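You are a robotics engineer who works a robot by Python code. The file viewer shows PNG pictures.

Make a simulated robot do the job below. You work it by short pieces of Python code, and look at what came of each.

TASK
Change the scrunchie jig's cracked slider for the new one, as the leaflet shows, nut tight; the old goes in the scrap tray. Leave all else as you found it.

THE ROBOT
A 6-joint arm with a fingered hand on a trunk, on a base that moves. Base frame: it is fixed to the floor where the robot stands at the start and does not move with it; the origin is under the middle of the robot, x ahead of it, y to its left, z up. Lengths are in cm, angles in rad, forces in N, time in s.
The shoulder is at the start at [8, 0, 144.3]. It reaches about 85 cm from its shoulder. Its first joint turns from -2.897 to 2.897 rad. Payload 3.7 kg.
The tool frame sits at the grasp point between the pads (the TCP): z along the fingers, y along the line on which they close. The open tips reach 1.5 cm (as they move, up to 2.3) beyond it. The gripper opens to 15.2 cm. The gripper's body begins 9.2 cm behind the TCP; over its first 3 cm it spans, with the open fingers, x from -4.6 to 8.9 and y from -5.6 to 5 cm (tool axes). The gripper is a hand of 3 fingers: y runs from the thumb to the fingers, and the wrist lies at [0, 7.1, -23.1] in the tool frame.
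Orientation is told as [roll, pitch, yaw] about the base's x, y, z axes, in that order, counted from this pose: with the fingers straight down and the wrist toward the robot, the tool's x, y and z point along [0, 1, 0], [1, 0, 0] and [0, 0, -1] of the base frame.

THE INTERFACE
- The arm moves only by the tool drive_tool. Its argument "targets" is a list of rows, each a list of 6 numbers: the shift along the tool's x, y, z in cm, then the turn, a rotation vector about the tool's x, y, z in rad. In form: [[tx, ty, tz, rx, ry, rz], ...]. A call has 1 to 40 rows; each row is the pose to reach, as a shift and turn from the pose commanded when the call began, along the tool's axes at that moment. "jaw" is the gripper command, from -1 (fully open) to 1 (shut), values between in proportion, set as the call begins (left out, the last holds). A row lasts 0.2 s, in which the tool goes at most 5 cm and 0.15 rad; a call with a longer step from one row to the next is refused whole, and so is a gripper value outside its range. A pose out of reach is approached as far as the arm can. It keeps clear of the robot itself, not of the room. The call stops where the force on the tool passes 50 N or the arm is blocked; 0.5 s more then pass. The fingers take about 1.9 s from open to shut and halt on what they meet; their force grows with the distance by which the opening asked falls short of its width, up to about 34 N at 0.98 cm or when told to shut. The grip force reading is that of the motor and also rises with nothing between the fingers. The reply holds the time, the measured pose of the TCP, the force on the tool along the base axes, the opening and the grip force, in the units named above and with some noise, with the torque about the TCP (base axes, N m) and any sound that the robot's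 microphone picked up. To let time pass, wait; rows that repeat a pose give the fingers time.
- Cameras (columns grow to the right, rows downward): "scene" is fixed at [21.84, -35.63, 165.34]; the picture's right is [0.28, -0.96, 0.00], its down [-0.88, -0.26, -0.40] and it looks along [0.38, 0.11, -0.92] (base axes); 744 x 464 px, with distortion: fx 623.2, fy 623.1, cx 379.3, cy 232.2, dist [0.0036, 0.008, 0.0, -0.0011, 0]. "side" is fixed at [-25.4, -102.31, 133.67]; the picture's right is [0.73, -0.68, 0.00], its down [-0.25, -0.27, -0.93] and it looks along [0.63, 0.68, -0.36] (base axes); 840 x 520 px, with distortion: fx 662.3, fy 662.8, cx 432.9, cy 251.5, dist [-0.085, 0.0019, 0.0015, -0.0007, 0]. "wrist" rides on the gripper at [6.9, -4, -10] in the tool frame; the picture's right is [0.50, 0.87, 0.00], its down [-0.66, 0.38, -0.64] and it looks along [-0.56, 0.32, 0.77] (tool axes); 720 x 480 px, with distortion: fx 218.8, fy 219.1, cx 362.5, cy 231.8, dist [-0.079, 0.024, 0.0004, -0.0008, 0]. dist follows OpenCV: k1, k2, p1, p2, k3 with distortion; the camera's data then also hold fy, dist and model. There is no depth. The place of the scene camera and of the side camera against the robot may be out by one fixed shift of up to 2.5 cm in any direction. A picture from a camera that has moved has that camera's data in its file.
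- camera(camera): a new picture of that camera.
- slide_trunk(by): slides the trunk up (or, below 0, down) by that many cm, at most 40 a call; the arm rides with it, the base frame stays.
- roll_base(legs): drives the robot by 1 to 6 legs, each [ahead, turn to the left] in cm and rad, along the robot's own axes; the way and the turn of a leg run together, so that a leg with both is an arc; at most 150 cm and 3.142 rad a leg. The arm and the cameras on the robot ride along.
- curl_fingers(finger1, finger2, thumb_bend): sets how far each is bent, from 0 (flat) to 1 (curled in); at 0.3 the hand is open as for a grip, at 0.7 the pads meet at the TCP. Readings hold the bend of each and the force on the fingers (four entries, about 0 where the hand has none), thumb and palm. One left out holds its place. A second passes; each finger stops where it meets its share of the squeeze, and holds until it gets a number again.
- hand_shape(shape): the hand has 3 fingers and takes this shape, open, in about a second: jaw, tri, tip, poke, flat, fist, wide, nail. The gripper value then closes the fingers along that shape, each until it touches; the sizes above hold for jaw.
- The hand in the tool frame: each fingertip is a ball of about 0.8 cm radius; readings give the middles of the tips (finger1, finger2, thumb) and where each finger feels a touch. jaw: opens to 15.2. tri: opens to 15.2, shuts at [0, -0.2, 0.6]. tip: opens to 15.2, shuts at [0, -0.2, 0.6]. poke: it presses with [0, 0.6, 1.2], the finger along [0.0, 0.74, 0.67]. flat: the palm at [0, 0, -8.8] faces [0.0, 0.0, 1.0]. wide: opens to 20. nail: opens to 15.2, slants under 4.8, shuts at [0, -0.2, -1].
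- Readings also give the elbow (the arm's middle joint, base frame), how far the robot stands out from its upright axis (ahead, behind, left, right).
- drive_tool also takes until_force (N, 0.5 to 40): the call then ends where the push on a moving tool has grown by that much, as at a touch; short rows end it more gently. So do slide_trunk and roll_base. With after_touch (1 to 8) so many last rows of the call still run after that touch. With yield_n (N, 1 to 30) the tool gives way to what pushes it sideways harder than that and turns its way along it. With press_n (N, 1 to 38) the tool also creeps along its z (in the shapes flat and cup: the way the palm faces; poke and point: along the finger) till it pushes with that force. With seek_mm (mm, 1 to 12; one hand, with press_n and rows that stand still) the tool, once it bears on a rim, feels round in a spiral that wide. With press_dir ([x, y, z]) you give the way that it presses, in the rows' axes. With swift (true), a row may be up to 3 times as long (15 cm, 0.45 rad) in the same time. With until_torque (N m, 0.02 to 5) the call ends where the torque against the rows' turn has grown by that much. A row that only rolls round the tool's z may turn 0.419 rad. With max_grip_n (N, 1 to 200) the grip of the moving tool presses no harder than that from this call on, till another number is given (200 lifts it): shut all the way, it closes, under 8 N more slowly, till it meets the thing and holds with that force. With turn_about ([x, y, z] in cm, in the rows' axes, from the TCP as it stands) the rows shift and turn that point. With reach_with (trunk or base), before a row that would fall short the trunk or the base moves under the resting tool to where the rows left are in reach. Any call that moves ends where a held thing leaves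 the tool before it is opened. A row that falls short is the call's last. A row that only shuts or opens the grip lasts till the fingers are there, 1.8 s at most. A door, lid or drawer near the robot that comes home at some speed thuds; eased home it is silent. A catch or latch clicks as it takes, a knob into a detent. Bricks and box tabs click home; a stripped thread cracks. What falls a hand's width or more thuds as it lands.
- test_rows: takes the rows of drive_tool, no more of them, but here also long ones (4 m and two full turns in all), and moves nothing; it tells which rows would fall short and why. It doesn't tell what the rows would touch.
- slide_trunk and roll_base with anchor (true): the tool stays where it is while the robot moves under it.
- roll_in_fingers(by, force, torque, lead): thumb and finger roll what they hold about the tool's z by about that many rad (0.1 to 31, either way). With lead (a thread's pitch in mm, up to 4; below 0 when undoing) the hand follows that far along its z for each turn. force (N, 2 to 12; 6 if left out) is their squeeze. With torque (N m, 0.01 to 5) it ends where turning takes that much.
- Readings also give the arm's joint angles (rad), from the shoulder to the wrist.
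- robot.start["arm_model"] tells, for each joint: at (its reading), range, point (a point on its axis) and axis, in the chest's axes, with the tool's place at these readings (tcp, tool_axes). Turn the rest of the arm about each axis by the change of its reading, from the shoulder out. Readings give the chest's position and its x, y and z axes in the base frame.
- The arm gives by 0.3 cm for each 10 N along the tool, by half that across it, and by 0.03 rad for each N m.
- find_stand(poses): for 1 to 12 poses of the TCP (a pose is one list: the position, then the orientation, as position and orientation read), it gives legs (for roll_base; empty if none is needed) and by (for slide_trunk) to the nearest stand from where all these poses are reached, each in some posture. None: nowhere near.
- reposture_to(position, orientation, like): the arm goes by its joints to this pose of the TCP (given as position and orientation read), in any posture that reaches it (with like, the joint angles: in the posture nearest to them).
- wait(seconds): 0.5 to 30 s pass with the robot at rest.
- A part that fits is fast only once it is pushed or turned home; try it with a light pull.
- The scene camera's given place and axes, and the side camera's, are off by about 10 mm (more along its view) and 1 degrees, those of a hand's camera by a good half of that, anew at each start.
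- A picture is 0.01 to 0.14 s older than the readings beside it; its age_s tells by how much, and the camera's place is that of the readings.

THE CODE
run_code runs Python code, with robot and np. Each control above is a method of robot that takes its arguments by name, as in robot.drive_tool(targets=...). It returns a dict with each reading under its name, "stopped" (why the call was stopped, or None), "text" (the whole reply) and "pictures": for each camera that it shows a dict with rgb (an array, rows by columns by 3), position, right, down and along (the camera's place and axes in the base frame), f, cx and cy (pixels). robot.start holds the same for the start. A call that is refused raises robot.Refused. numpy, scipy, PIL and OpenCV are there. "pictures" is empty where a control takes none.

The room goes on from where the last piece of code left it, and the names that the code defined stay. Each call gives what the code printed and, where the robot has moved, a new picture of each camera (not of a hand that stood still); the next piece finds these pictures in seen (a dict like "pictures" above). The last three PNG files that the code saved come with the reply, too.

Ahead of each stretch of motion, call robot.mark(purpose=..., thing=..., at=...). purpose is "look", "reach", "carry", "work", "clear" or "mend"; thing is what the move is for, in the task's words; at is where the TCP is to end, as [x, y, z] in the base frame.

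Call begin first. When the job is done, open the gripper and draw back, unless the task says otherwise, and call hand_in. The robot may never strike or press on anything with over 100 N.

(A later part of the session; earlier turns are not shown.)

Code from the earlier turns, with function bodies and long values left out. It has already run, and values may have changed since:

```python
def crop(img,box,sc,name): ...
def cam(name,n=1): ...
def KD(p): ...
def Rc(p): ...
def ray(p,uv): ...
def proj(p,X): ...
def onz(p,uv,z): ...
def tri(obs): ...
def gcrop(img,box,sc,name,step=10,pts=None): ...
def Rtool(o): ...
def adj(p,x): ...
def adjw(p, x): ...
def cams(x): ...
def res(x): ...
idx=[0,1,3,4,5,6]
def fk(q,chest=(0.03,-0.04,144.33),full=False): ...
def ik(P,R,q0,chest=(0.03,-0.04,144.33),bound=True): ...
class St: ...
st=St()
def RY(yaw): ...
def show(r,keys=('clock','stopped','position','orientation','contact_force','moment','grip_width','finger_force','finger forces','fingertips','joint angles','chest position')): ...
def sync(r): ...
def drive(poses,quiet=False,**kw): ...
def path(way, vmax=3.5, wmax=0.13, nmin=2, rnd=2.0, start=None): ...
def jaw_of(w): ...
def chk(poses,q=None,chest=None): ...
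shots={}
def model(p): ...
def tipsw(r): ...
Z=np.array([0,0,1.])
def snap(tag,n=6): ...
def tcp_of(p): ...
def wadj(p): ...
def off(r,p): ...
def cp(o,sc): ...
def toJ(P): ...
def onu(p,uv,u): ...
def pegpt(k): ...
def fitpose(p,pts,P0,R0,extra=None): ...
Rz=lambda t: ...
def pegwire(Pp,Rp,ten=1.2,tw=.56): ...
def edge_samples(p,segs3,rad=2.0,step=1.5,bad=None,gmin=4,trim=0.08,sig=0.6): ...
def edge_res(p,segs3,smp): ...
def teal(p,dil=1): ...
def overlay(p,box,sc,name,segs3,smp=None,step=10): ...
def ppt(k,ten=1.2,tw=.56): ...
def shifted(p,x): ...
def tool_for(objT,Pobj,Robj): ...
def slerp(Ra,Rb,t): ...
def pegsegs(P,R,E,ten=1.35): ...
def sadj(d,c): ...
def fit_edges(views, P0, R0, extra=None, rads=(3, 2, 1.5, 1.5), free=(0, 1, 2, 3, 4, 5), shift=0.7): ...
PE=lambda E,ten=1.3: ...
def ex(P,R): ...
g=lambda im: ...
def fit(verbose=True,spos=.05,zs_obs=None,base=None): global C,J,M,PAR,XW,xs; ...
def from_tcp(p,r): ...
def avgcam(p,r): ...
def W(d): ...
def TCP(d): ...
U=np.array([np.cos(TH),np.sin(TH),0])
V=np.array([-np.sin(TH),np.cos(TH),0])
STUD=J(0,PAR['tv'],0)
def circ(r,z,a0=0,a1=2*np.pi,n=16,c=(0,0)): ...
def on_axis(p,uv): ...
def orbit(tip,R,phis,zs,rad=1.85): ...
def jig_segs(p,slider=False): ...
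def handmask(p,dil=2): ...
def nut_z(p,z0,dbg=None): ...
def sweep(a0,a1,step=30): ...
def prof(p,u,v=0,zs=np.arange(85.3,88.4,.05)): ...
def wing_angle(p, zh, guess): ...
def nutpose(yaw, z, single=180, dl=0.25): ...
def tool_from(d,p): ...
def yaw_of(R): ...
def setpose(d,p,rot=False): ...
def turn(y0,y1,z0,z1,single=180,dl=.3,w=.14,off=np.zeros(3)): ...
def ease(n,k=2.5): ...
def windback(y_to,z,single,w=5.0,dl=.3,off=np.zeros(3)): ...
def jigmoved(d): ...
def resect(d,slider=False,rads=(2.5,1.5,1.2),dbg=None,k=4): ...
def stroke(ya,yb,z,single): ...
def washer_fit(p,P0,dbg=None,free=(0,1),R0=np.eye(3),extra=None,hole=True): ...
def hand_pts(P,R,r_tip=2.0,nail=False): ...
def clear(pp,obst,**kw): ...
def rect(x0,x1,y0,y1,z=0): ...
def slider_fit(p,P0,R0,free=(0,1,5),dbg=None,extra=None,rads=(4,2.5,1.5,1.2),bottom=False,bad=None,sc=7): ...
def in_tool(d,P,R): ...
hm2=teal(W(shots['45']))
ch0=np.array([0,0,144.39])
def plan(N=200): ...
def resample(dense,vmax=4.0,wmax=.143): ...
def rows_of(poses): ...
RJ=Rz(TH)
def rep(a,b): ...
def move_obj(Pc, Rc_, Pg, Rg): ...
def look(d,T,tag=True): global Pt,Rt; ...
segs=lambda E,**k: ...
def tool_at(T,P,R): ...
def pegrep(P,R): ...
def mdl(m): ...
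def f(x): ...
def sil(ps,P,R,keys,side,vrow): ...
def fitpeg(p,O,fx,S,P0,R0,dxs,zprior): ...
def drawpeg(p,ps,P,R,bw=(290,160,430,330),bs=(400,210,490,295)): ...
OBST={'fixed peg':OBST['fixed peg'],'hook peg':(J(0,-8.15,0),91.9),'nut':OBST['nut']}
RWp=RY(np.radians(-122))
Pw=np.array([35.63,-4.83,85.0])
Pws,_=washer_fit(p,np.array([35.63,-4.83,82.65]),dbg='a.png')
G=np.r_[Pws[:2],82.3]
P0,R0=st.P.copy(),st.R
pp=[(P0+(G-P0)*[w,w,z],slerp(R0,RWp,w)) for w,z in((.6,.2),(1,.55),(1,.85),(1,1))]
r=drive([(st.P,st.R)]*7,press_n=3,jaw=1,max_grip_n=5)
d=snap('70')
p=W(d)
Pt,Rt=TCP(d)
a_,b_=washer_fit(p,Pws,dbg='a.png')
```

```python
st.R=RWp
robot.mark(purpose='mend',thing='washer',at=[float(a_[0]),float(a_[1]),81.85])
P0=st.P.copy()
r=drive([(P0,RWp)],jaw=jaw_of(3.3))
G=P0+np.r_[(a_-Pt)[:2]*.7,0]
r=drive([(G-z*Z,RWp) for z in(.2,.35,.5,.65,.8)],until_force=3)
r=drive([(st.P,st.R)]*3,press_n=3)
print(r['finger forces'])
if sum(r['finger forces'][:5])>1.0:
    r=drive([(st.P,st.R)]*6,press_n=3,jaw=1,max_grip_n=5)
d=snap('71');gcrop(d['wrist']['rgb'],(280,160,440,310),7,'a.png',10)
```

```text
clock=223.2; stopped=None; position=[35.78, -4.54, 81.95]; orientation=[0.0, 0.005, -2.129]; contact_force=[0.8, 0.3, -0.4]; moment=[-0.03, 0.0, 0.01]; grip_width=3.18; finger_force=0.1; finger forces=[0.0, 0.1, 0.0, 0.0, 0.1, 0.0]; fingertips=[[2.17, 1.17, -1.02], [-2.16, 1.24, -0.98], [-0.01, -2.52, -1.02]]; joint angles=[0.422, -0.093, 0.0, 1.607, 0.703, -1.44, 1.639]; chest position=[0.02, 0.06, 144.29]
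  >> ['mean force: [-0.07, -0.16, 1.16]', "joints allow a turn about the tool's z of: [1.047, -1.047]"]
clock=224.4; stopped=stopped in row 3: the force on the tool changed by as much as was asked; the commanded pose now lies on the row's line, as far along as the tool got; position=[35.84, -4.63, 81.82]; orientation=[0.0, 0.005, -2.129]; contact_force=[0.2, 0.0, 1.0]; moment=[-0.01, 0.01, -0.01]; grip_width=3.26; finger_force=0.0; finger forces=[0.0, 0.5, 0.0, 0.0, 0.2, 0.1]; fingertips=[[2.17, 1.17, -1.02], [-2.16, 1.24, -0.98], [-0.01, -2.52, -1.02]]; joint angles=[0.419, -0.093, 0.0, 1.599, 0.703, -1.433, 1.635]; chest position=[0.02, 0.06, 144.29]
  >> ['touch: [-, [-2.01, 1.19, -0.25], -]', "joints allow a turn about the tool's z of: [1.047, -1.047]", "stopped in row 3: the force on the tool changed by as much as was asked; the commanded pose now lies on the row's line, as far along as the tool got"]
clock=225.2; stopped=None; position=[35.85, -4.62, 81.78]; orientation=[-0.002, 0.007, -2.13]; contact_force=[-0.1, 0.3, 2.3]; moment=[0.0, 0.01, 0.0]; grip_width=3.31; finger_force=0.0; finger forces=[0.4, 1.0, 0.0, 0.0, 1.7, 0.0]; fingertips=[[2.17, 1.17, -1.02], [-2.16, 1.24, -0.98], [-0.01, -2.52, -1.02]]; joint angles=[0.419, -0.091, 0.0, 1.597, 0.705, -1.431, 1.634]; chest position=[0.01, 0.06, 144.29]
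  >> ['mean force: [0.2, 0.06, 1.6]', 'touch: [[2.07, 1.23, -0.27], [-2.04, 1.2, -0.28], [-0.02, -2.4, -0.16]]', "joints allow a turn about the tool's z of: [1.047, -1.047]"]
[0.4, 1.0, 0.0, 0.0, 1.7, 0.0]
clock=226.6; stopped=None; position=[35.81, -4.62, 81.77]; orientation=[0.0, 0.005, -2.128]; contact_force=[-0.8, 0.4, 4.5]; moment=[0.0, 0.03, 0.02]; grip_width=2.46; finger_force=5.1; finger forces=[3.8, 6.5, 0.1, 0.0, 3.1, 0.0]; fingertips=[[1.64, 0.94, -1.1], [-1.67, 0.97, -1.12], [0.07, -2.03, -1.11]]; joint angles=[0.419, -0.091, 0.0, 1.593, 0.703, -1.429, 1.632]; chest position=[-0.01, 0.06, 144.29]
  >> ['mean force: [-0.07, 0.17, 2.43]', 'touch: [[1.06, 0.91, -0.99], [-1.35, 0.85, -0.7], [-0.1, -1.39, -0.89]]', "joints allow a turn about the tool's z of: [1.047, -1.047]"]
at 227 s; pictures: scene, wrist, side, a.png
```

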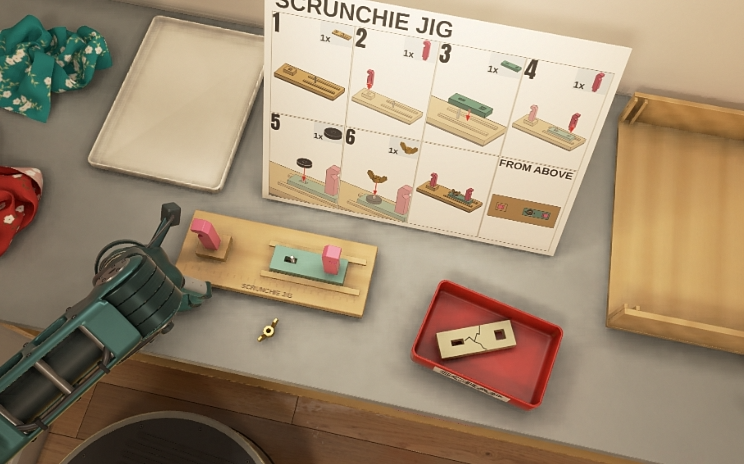

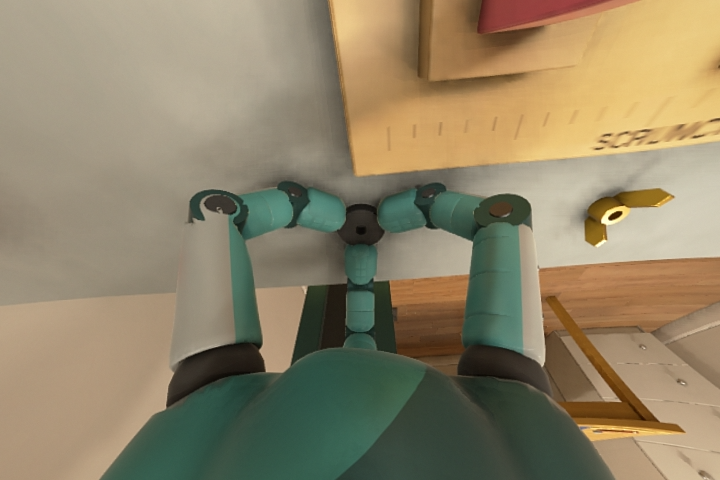

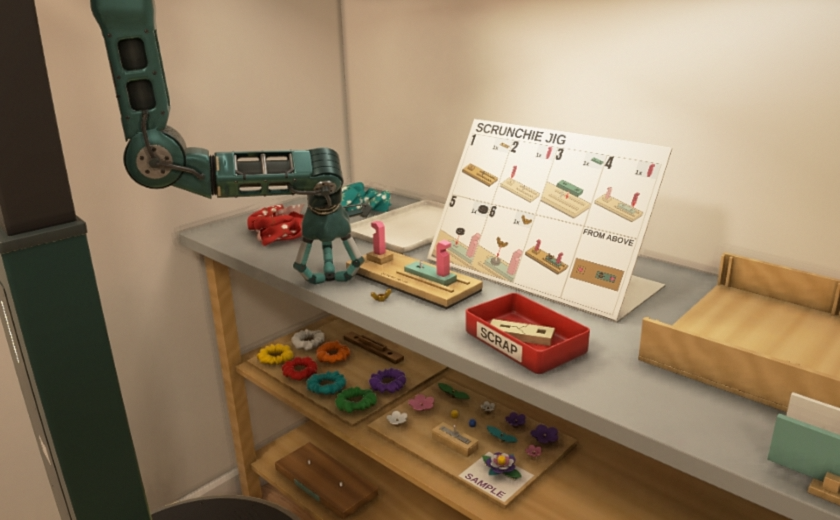

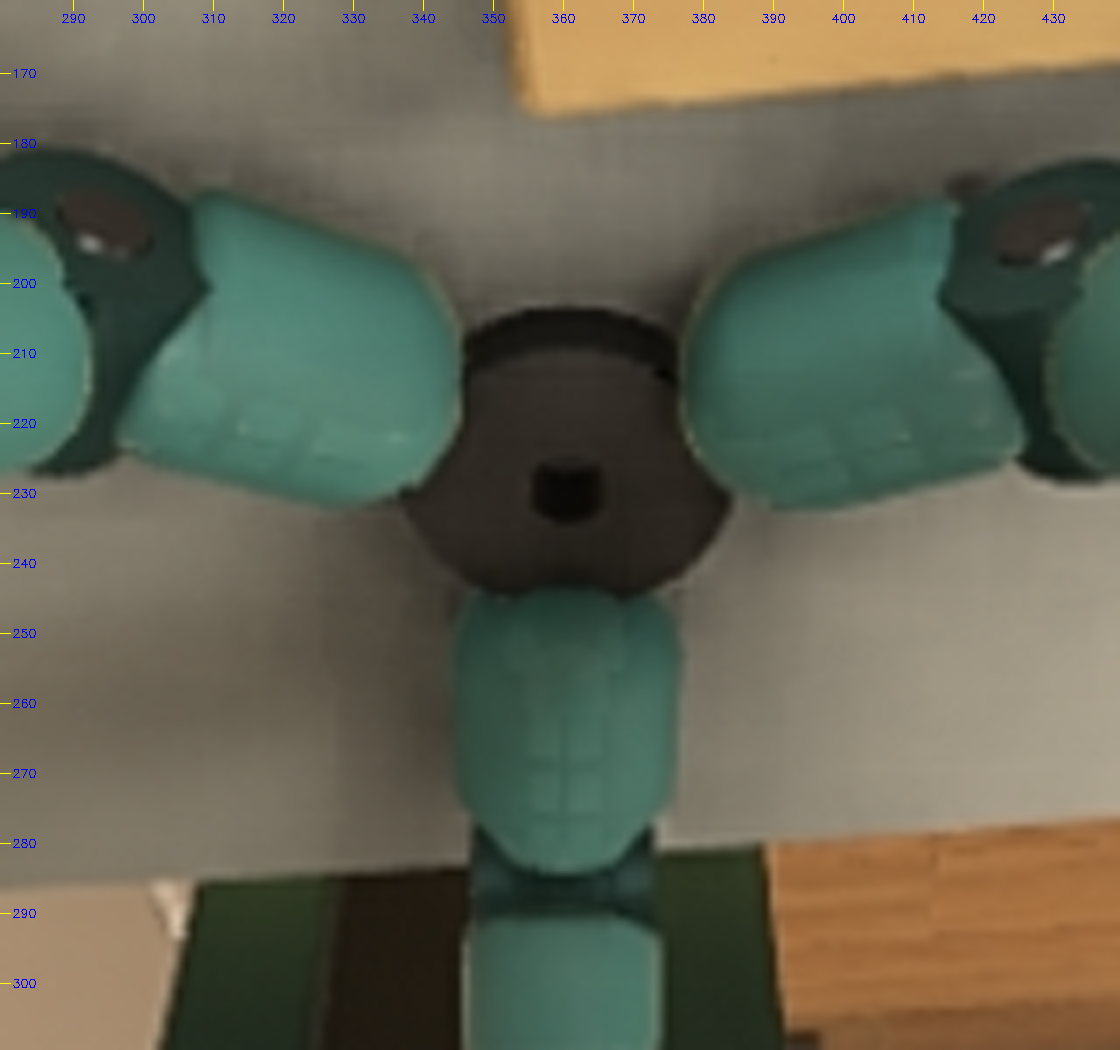

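```python
P0=st.P.copy();st.R=RWp
RW2=RY(np.radians(-87));Pg=np.r_[STUD[:2],87.4]
robot.mark(purpose='carry',thing='washer',at=[float(STUD[0]),float(STUD[1]),85.4])
pp0=[(P0+z*Z,RWp) for z in(.3,.9,1.7,2.5)]
pp=path([(P0+[0,-.8,8],RWp),(np.array([38.5,-10.5,93.0]),RY(np.radians(-118))),(np.r_[STUD[:2]+[-.8,.5],93.0],RY(np.radians(-103))),(Pg+2*Z,RY(np.radians(-92))),(Pg,RW2)],vmax=3.0,wmax=.1,rnd=1.5,start=pp0[-1])
print(len(pp),clear(pp,OBST,nail=True,r_tip=1.95));chk(pp[::3]+[pp[-1]])
t=robot.test_rows(targets=rows_of(pp0+pp))['text'];print(t)
r=drive(pp0)
if min(r['finger forces'][i] for i in(0,1,4))>1.5 and 'would fall' not in t:
    r=drive(pp)
d=snap('72');gcrop(d['wrist']['rgb'],(260,130,460,310),6,'a.png',10)
```

```text
13 {'fixed peg': 1.7, 'hook peg': 1.7, 'nut': 5.7, 'leaflet': 7.2}
[35.81  -4.755 85.201] [ 0.     0.    -2.129] [ 0.423 -0.101  1.739  0.691 -1.536  1.719] 0.0
[37.01  -7.687 91.211] [ 0.     0.    -2.098] [ 0.499 -0.017  1.879  0.716 -1.775  1.782] 0.0
[ 41.575 -14.302  93.   ] [ 0.    0.   -1.94] [ 0.594  0.236  1.625  0.735 -1.936  1.593] 0.0
[ 45.627 -19.085  91.325] [ 0.     0.    -1.708] [ 0.62   0.473  1.188  0.659 -1.946  1.248] 0.0
[ 46.055 -19.353  87.4  ] [ 0.     0.    -1.518] [ 0.603  0.563  0.878  0.562 -1.865  0.964] 0.0
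[ 46.055 -19.353  87.4  ] [ 0.     0.    -1.518] [ 0.603  0.563  0.878  0.562 -1.865  0.964] 0.0
every row is in reach
fingertips at the last pose, as now bent (base frame): [[47.8, -20.2, 88.3], [44.4, -20.4, 88.3], [45.9, -17.3, 88.3]]
clock=227.9; stopped=None; position=[35.86, -4.62, 84.19]; orientation=[0.0, 0.005, -2.128]; contact_force=[0.4, -0.5, -0.3]; moment=[0.02, 0.0, 0.0]; grip_width=2.41; finger_force=5.0; finger forces=[3.0, 3.5, 0.0, 0.0, 2.5, 0.0]; fingertips=[[1.64, 0.94, -1.1], [-1.72, 1.02, -1.01], [0.07, -2.03, -1.11]]; joint angles=[0.422, -0.101, 0.0, 1.695, 0.698, -1.499, 1.689]; chest position=[0.03, 0.06, 144.29]
  >> ['touch: [[1.11, 0.81, -0.89], [-1.15, 0.73, -0.95], [-0.12, -1.32, -0.92]]', "joints allow a turn about the tool's z of: [1.047, -0.873]"]
clock=230.9; stopped=None; position=[46.04, -19.44, 87.26]; orientation=[0.003, 0.001, -1.515]; contact_force=[0.1, -0.1, -1.0]; moment=[0.02, 0.0, -0.05]; grip_width=2.4; finger_force=5.9; finger forces=[2.9, 3.5, 0.0, 0.0, 2.5, 0.0]; fingertips=[[1.64, 0.94, -1.1], [-1.75, 1.0, -1.07], [0.07, -2.03, -1.11]]; joint angles=[0.604, 0.56, 0.0, 0.876, 0.56, -1.862, 0.956]; chest position=[0.02, 0.07, 144.29]
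  >> ['touch: [[1.08, 0.82, -0.85], [-1.18, 0.73, -0.93], [-0.08, -1.26, -0.85]]', "joints allow a turn about the tool's z of: [1.92, -4.014]"]
at 231 s; pictures: scene, wrist, side, a.png
```

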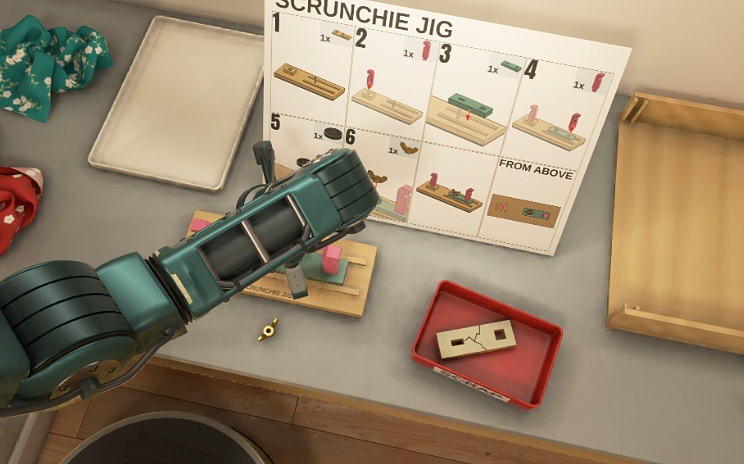

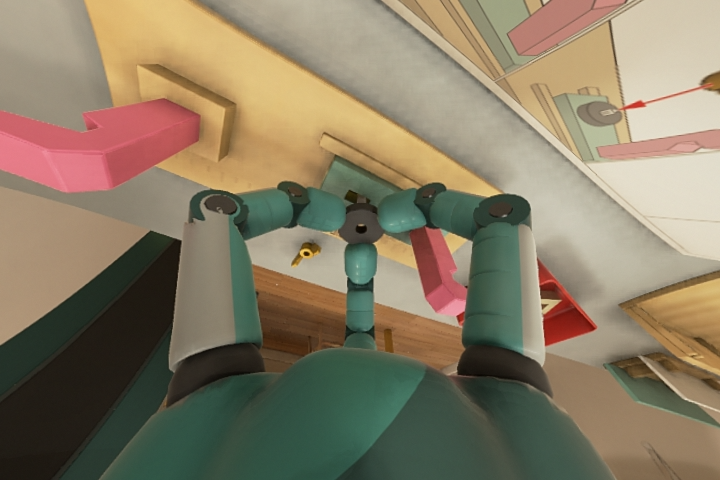

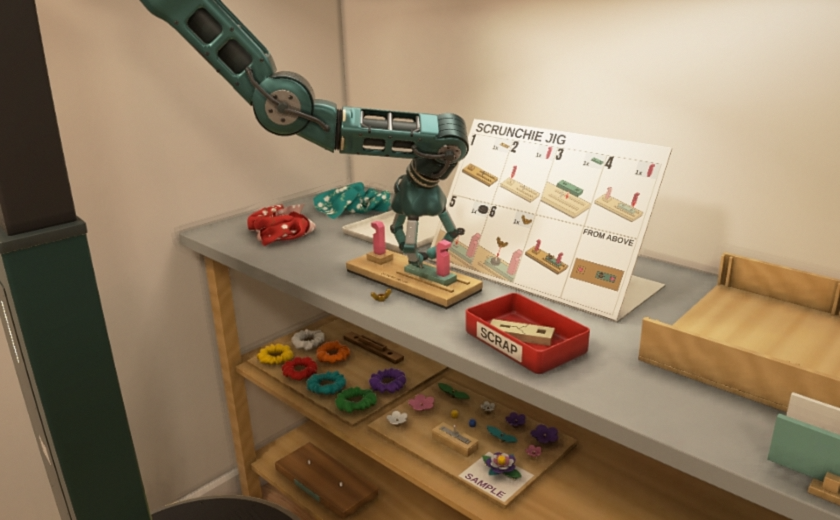

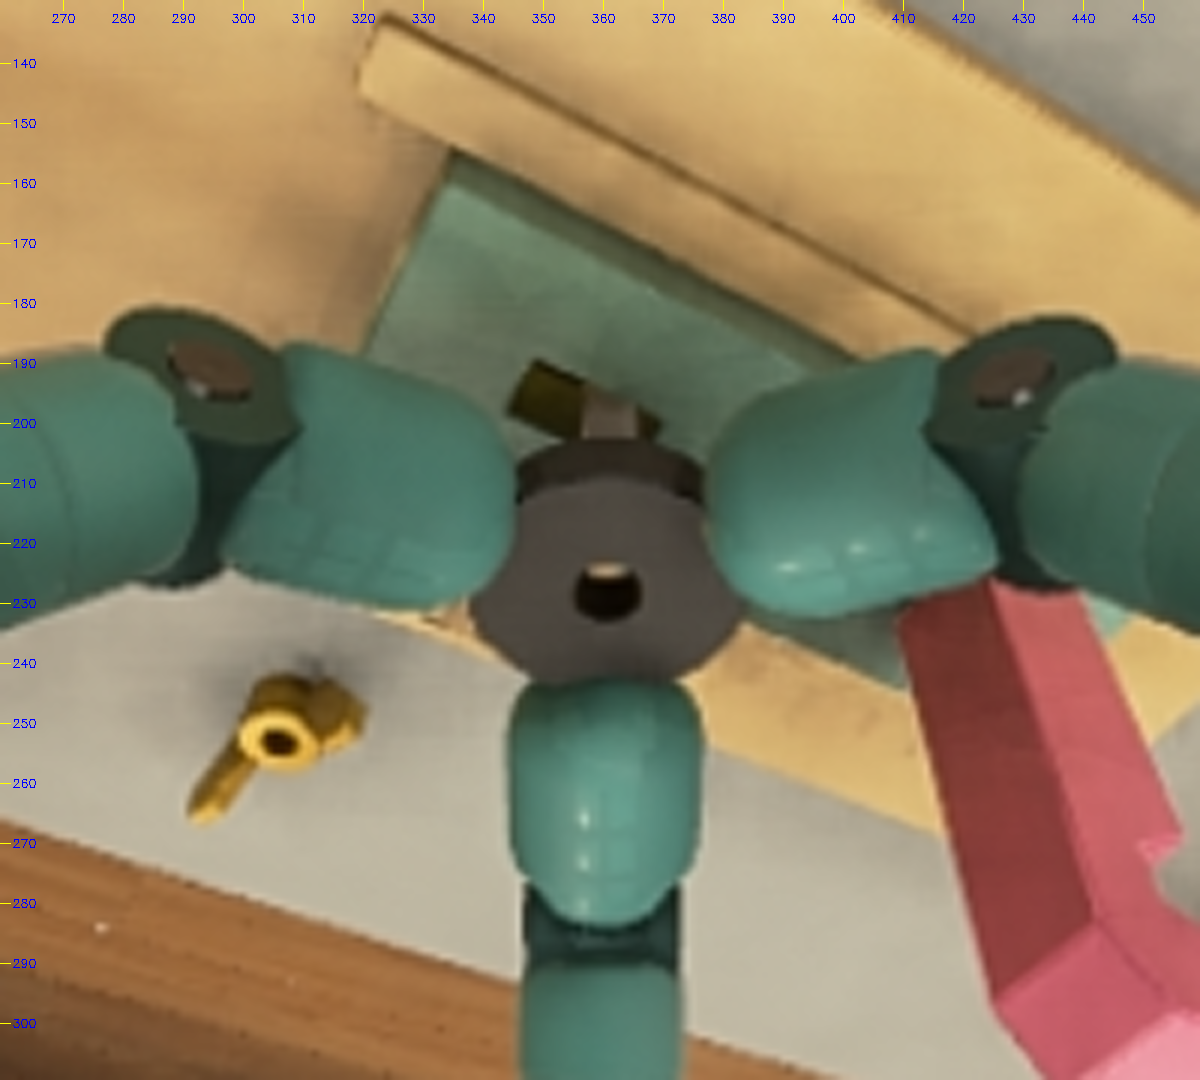

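```python
def wlook(d,dbg='a.png'):
    global Pt,Rt
    p=resect(d,False,dbg='c.png');Pt,Rt=tool_from(d,p);print('tool',toJ(Pt),yaw_of(Rt))
    A,B=washer_fit(p,Pt+0.82*Z,free=(0,1));print('z fixed',toJ(A),Rt.T@(A-Pt))
    A2,B2=washer_fit(p,A,free=(0,1,2));print('z free',toJ(A2),Rt.T@(A2-Pt))
    A3,B3=washer_fit(p,A,free=(0,1,2,3,4));print('all free',toJ(A3),B3[:,2])
    sg=[(A+x,A+y) for x,y in circ(1.39,0,0,2*np.pi,24)+circ(.36,0,0,2*np.pi,12)+circ(.36,-.6,0,2*np.pi,12)]
    S0=np.r_[STUD[:2],0]
    sg+=[(S0+x,S0+y) for x,y in circ(.3,85.5,0,2*np.pi,12)+circ(.2,86.8,0,2*np.pi,12)]
    overlay(p,(325,175,400,255),13,dbg,sg)
    return p,A
p,A=wlook(d)
def circum(T):
    T=np.array(T)[:,:2];M_=2*(T[1:]-T[0]);return np.linalg.solve(M_,(T[1:]**2).sum(1)-(T[0]**2).sum())
print('tips centre',circum(st.r['fingertips']),[ (k,circum(shots[k]['r']['fingertips']).round(2)) for k in('31','32','33','71')])
for k in('31','32','33','71'):
    dd=shots[k];P_,R_=TCP(dd);a_,_=washer_fit(W(dd),P_+.82*Z,free=(0,1,2));print(k,R_.T@(a_-P_))
a5,b5=slider_fit(p,J(0.05,-4.65,85.5),RJ,free=(0,1,5),dbg='b.png',bad=hm2,rads=(3,2,1.5,1.2));rep(a5,b5)
```

```text
resect [-0.086  0.022 -0.044 -0.003  0.002 -0.002] 390 0.35
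tool [-0.217 -2.538 87.224] [ 0.001 -0.002 -1.516]
n [57] med 0.86 sd [0.009 0.009] shift []
z fixed [-0.238 -2.507 88.044] [-0.022 -0.028 -0.82 ]
n [56] med 0.66 sd [0.028 0.02  0.042] shift []
z free [-0.285 -2.533 87.971] [-0.068 -0.001 -0.747]
n [59] med 0.39 sd [0.038 0.031 0.062 0.013 0.013] shift []
all free [-0.123 -2.436 88.231] [-0.068 -0.042  0.997]
tips centre [-0.073 -0.054] [('31', array([-0.03,  0.01])), ('32', array([-0.03,  0.01])), ('33', array([ 0.01, -0.  ])), ('71', array([-0.02, -0.08]))]
n [57] med 0.3 sd [0.02  0.015 0.034] shift []
31 [ 0.073 -0.042 -0.879]
n [55] med 0.31 sd [0.02  0.015 0.033] shift []
32 [ 0.1   -0.056 -0.874]
n [51] med 0.26 sd [0.012 0.023 0.034] shift []
33 [ 0.077 -0.057 -0.838]
n [55] med 0.32 sd [0.026 0.008 0.036] shift []
71 [-0.07  -0.005 -0.844]
n [149] med 0.63 sd [0.005 0.011 0.002] shift []
centre [ 0.027 -4.571 85.5  ] rot [ 0.     0.    -0.003] slot top [ 0.035 -2.091 85.5  ] slot bottom [ 0.035 -2.091 84.1  ] socket [ 0.017 -7.751 85.5  ]
at 231 s; pictures: c.png, a.png, b.png
```

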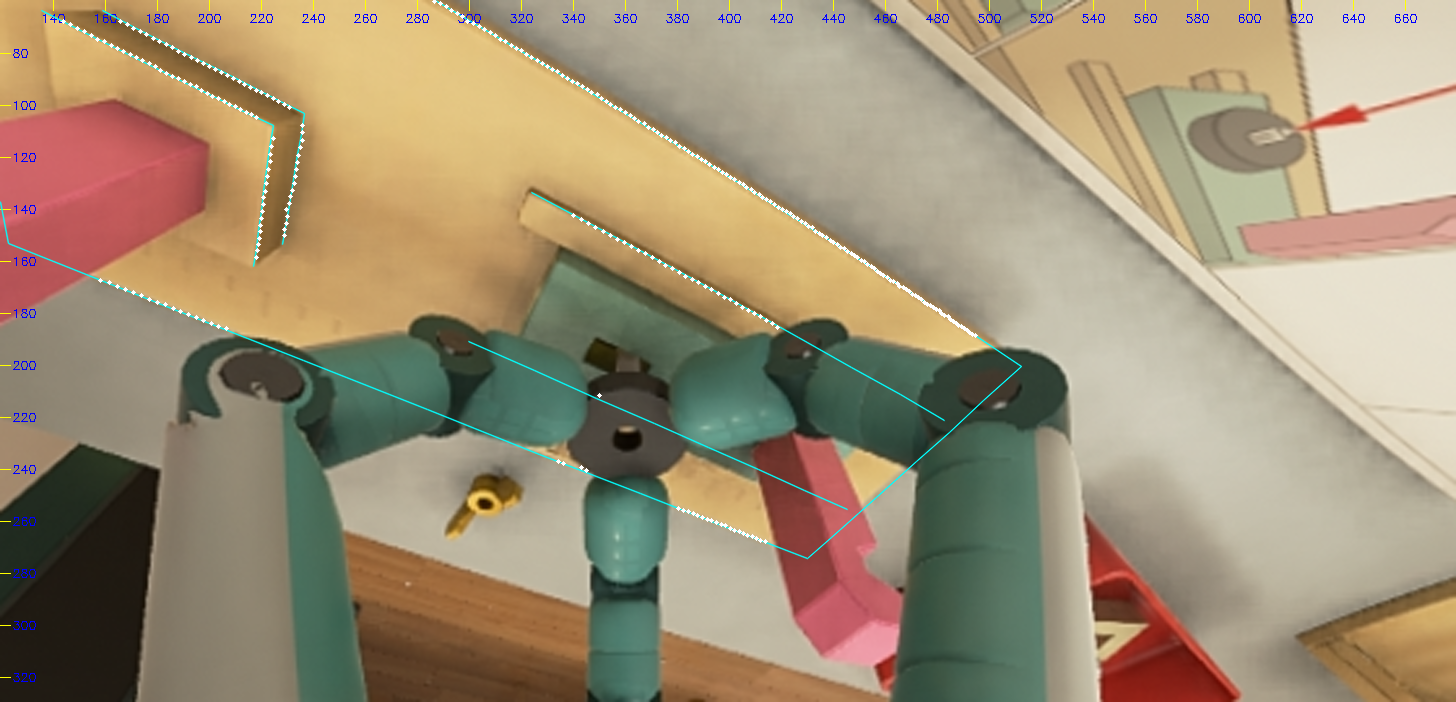

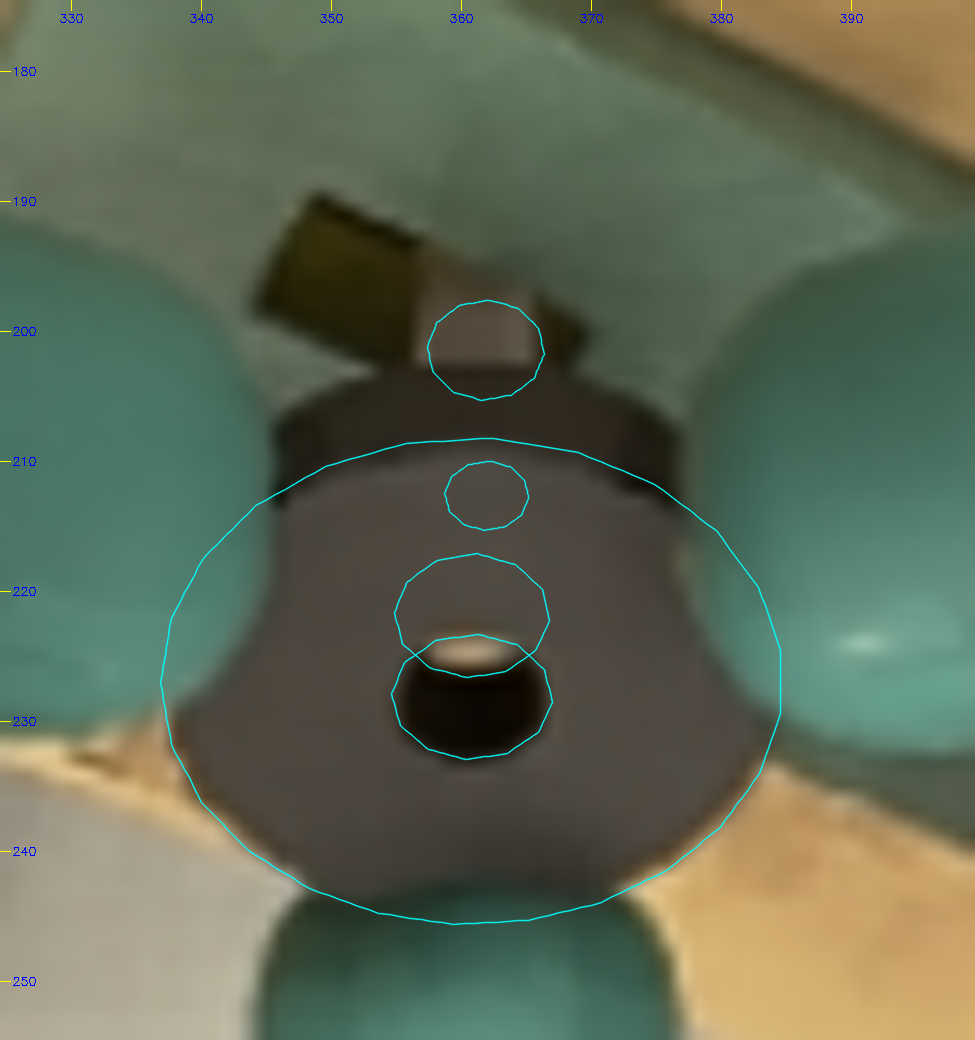

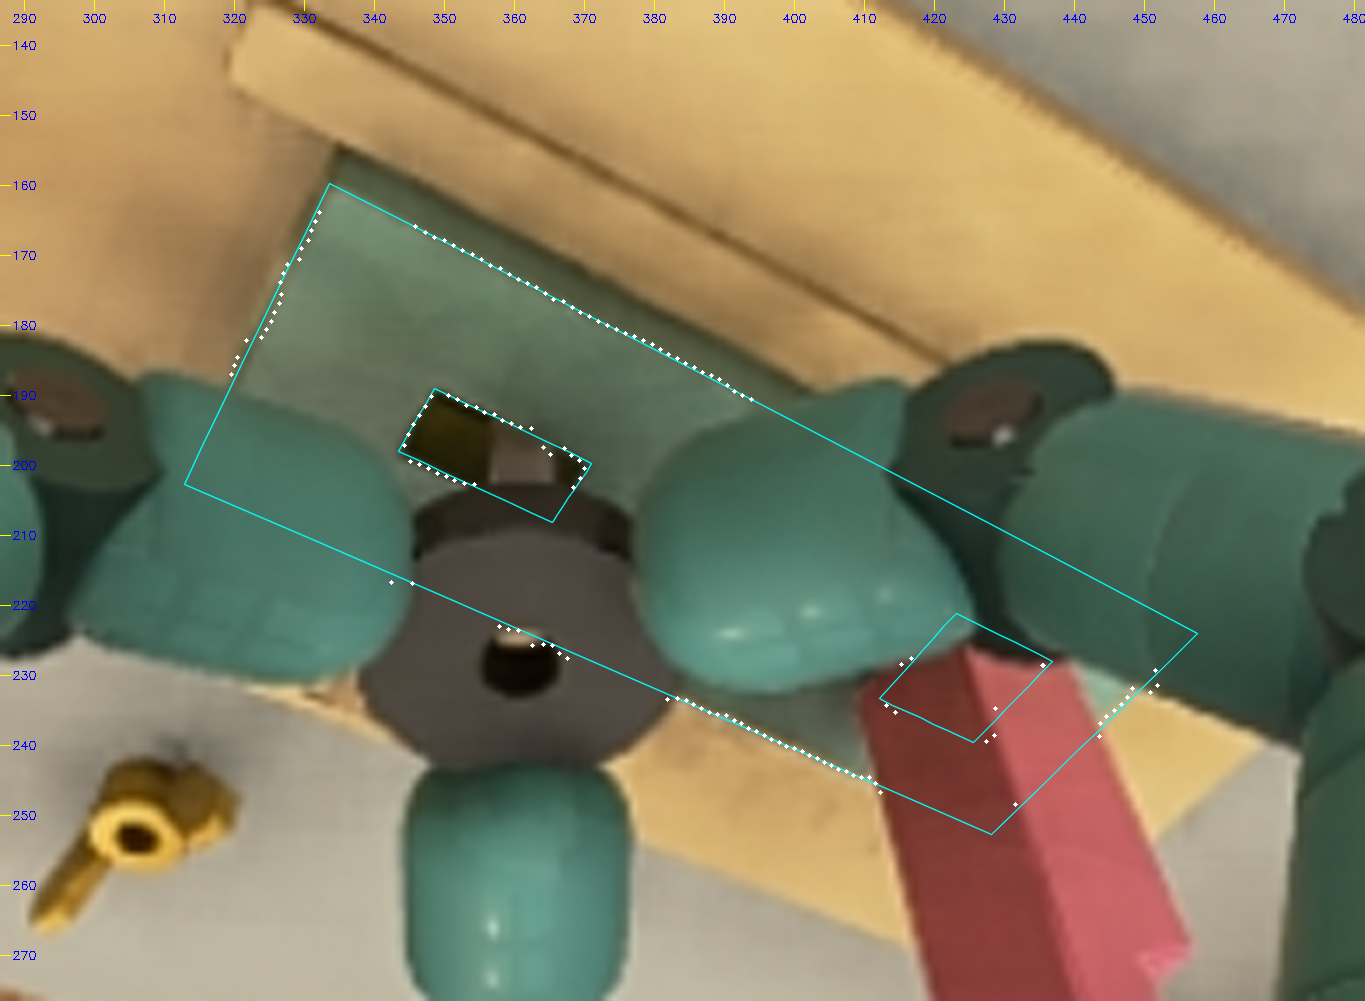

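```python
P0,R0=st.P.copy(),st.R
dl=0.21*U+0.06*V
r=drive([(P0+dl*w-z*Z,R0) for w,z in((.7,.2),(1,.45))])
d=snap('73');p,A=wlook(d)
```

```text
clock=231.8; stopped=None; position=[46.22, -19.29, 86.78]; orientation=[0.001, 0.001, -1.515]; contact_force=[0.1, 0.4, -0.9]; moment=[-0.03, 0.0, 0.01]; grip_width=2.44; finger_force=5.0; finger forces=[2.9, 3.5, 0.1, 0.0, 2.4, 0.0]; fingertips=[[1.64, 0.94, -1.1], [-1.75, 1.0, -1.07], [0.07, -2.03, -1.11]]; joint angles=[0.597, 0.574, 0.0, 0.831, 0.557, -1.834, 0.946]; chest position=[0.04, 0.05, 144.29]
  >> ['touch: [[1.04, 0.7, -0.96], [-1.21, 0.71, -0.91], [-0.27, -1.26, -0.89]]', "joints allow a turn about the tool's z of: [1.92, -4.014]"]
resect [-0.006  0.072 -0.018 -0.001  0.    -0.001] 394 0.38
tool [ 0.116 -2.401 86.775] [-0.    -0.001 -1.514]
n [54] med 1.06 sd [0.01  0.009] shift []
z fixed [ 0.059 -2.402 87.595] [-0.057  0.005 -0.82 ]
n [54] med 0.89 sd [0.034 0.023 0.046] shift []
z free [ 0.097 -2.382 87.637] [-0.019 -0.017 -0.862]
n [58] med 0.64 sd [0.043 0.034 0.069 0.015 0.015] shift []
all free [ 0.23  -2.299 87.837] [-0.06  -0.021  0.998]
at 232 s; pictures: scene, wrist, side, c.png, a.png
```

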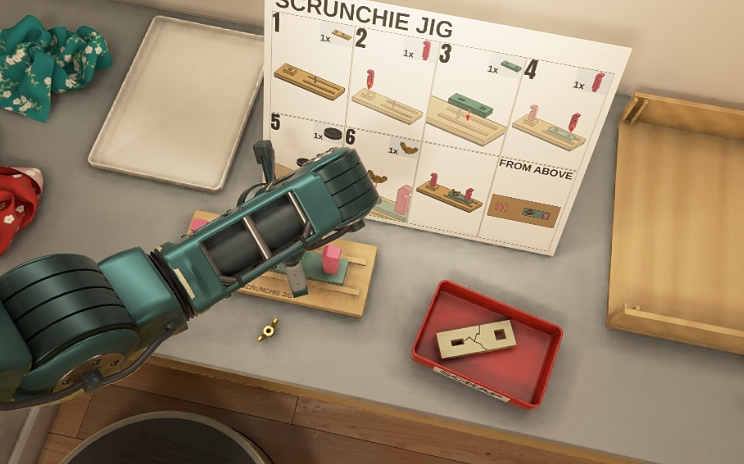

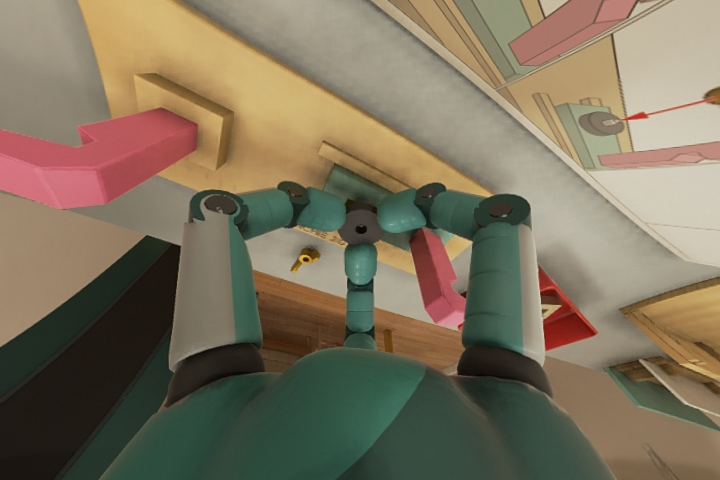

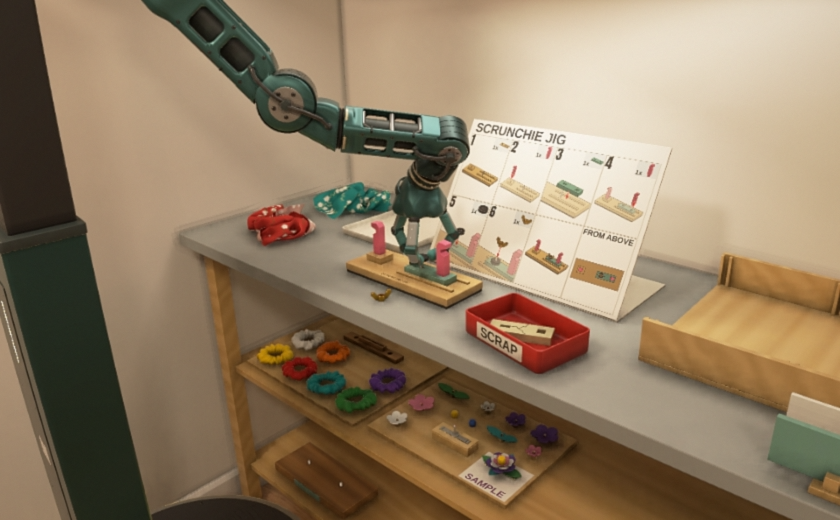

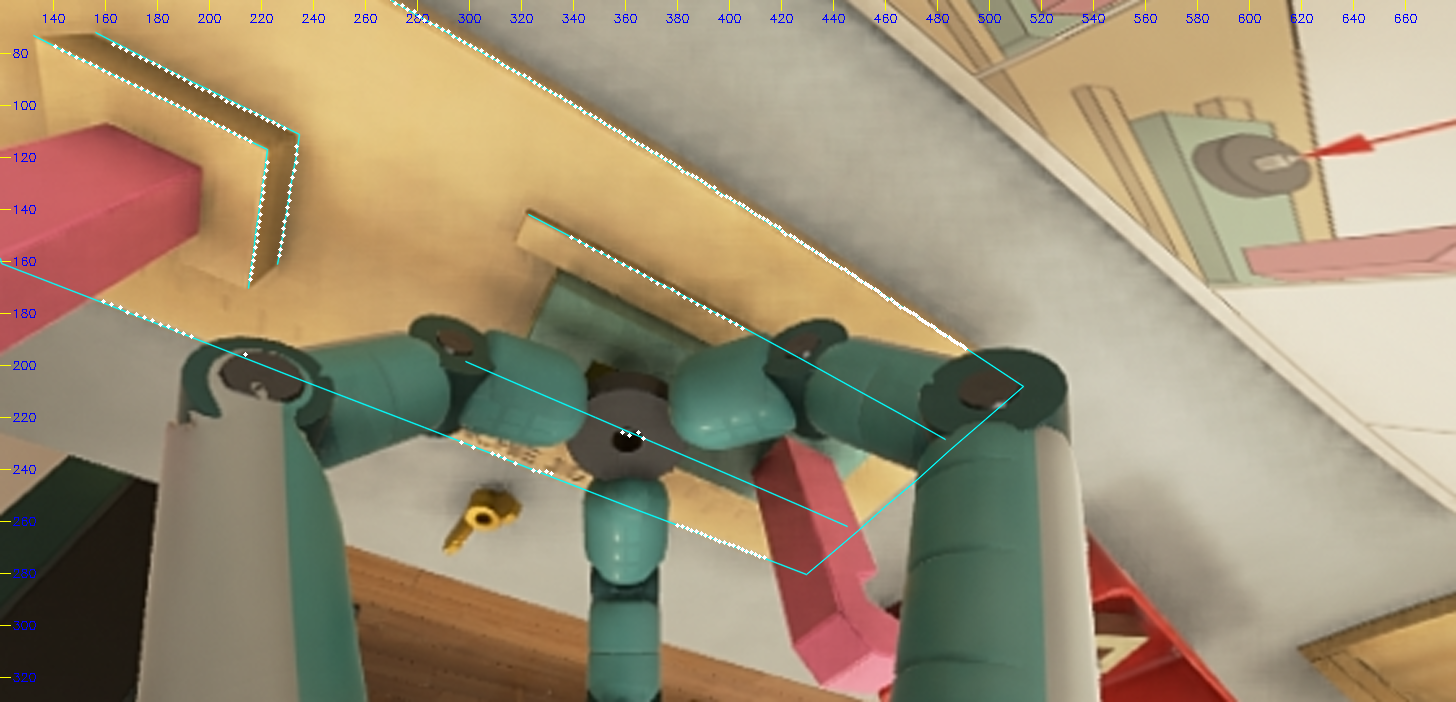

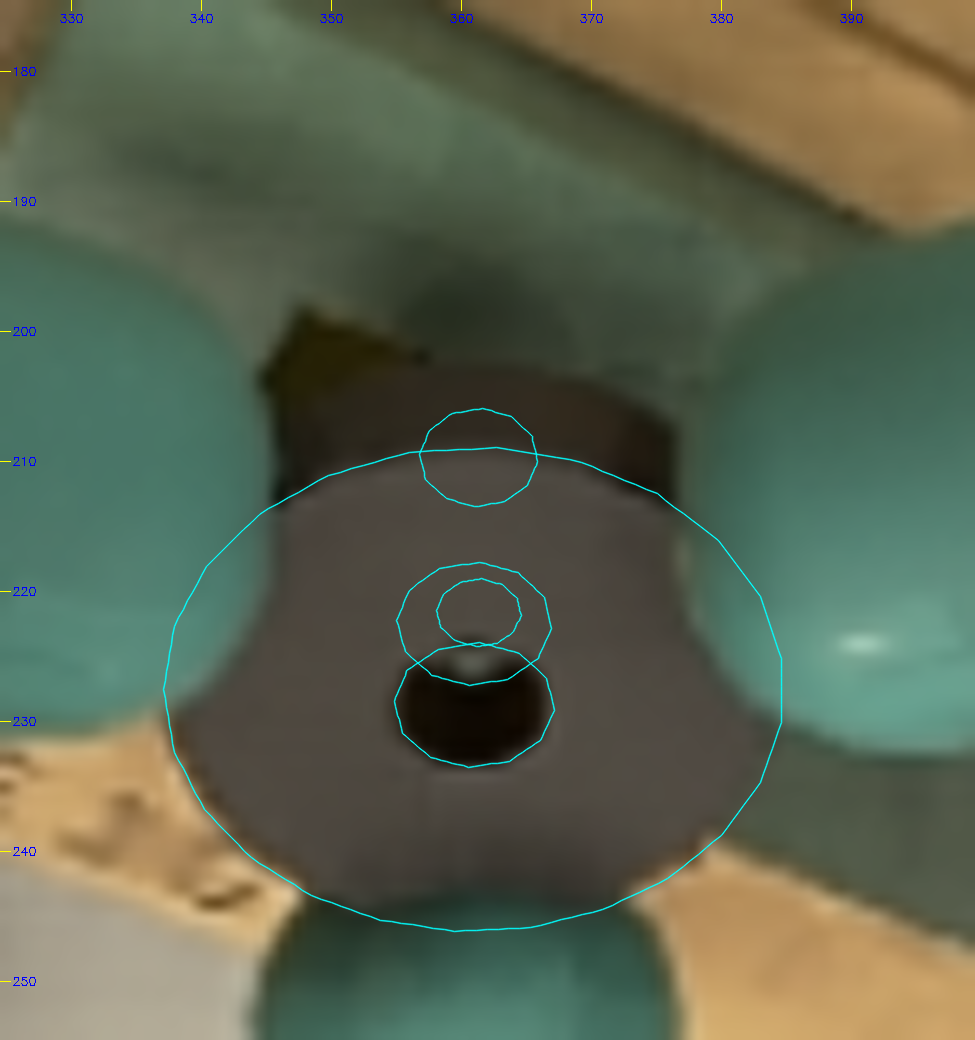

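```python
P0,R0=st.P.copy(),st.R
dl=-0.08*U-0.04*V
r=drive([(P0+dl-z*Z,R0) for z in(.05,.25,.5,.75)],until_force=2)
d=snap('74');p,A=wlook(d)
```

```text
clock=233.1; stopped=None; position=[46.25, -19.26, 86.18]; orientation=[0.003, 0.001, -1.515]; contact_force=[-0.1, 0.1, 0.0]; moment=[0.0, 0.02, 0.01]; grip_width=2.44; finger_force=5.0; finger forces=[2.8, 3.1, 0.1, 0.0, 2.3, 0.1]; fingertips=[[1.64, 0.94, -1.1], [-1.75, 1.0, -1.07], [0.07, -2.03, -1.11]]; joint angles=[0.599, 0.586, 0.0, 0.784, 0.552, -1.803, 0.925]; chest position=[0.04, 0.04, 144.29]
  >> ['touch: [[1.08, 0.8, -0.92], [-1.22, 0.72, -0.87], [-0.18, -1.31, -0.92]]', "joints allow a turn about the tool's z of: [1.92, -0.698]"]
resect [-0.081 -0.014 -0.072 -0.003  0.001 -0.001] 419 0.4
tool [ 0.086 -2.468 86.071] [ 0.001 -0.003 -1.514]
n [53] med 0.79 sd [0.01 0.01] shift []
z fixed [ 0.022 -2.461 86.891] [-0.064 -0.002 -0.82 ]
n [53] med 0.58 sd [0.03  0.019 0.043] shift []
z free [-0.017 -2.479 86.835] [-0.102  0.017 -0.764]
n [55] med 0.44 sd [0.042 0.035 0.067 0.014 0.015] shift []
all free [ 0.188 -2.36  87.111] [-0.057 -0.031  0.998]
at 233 s; pictures: scene, wrist, side, c.png, a.png
```

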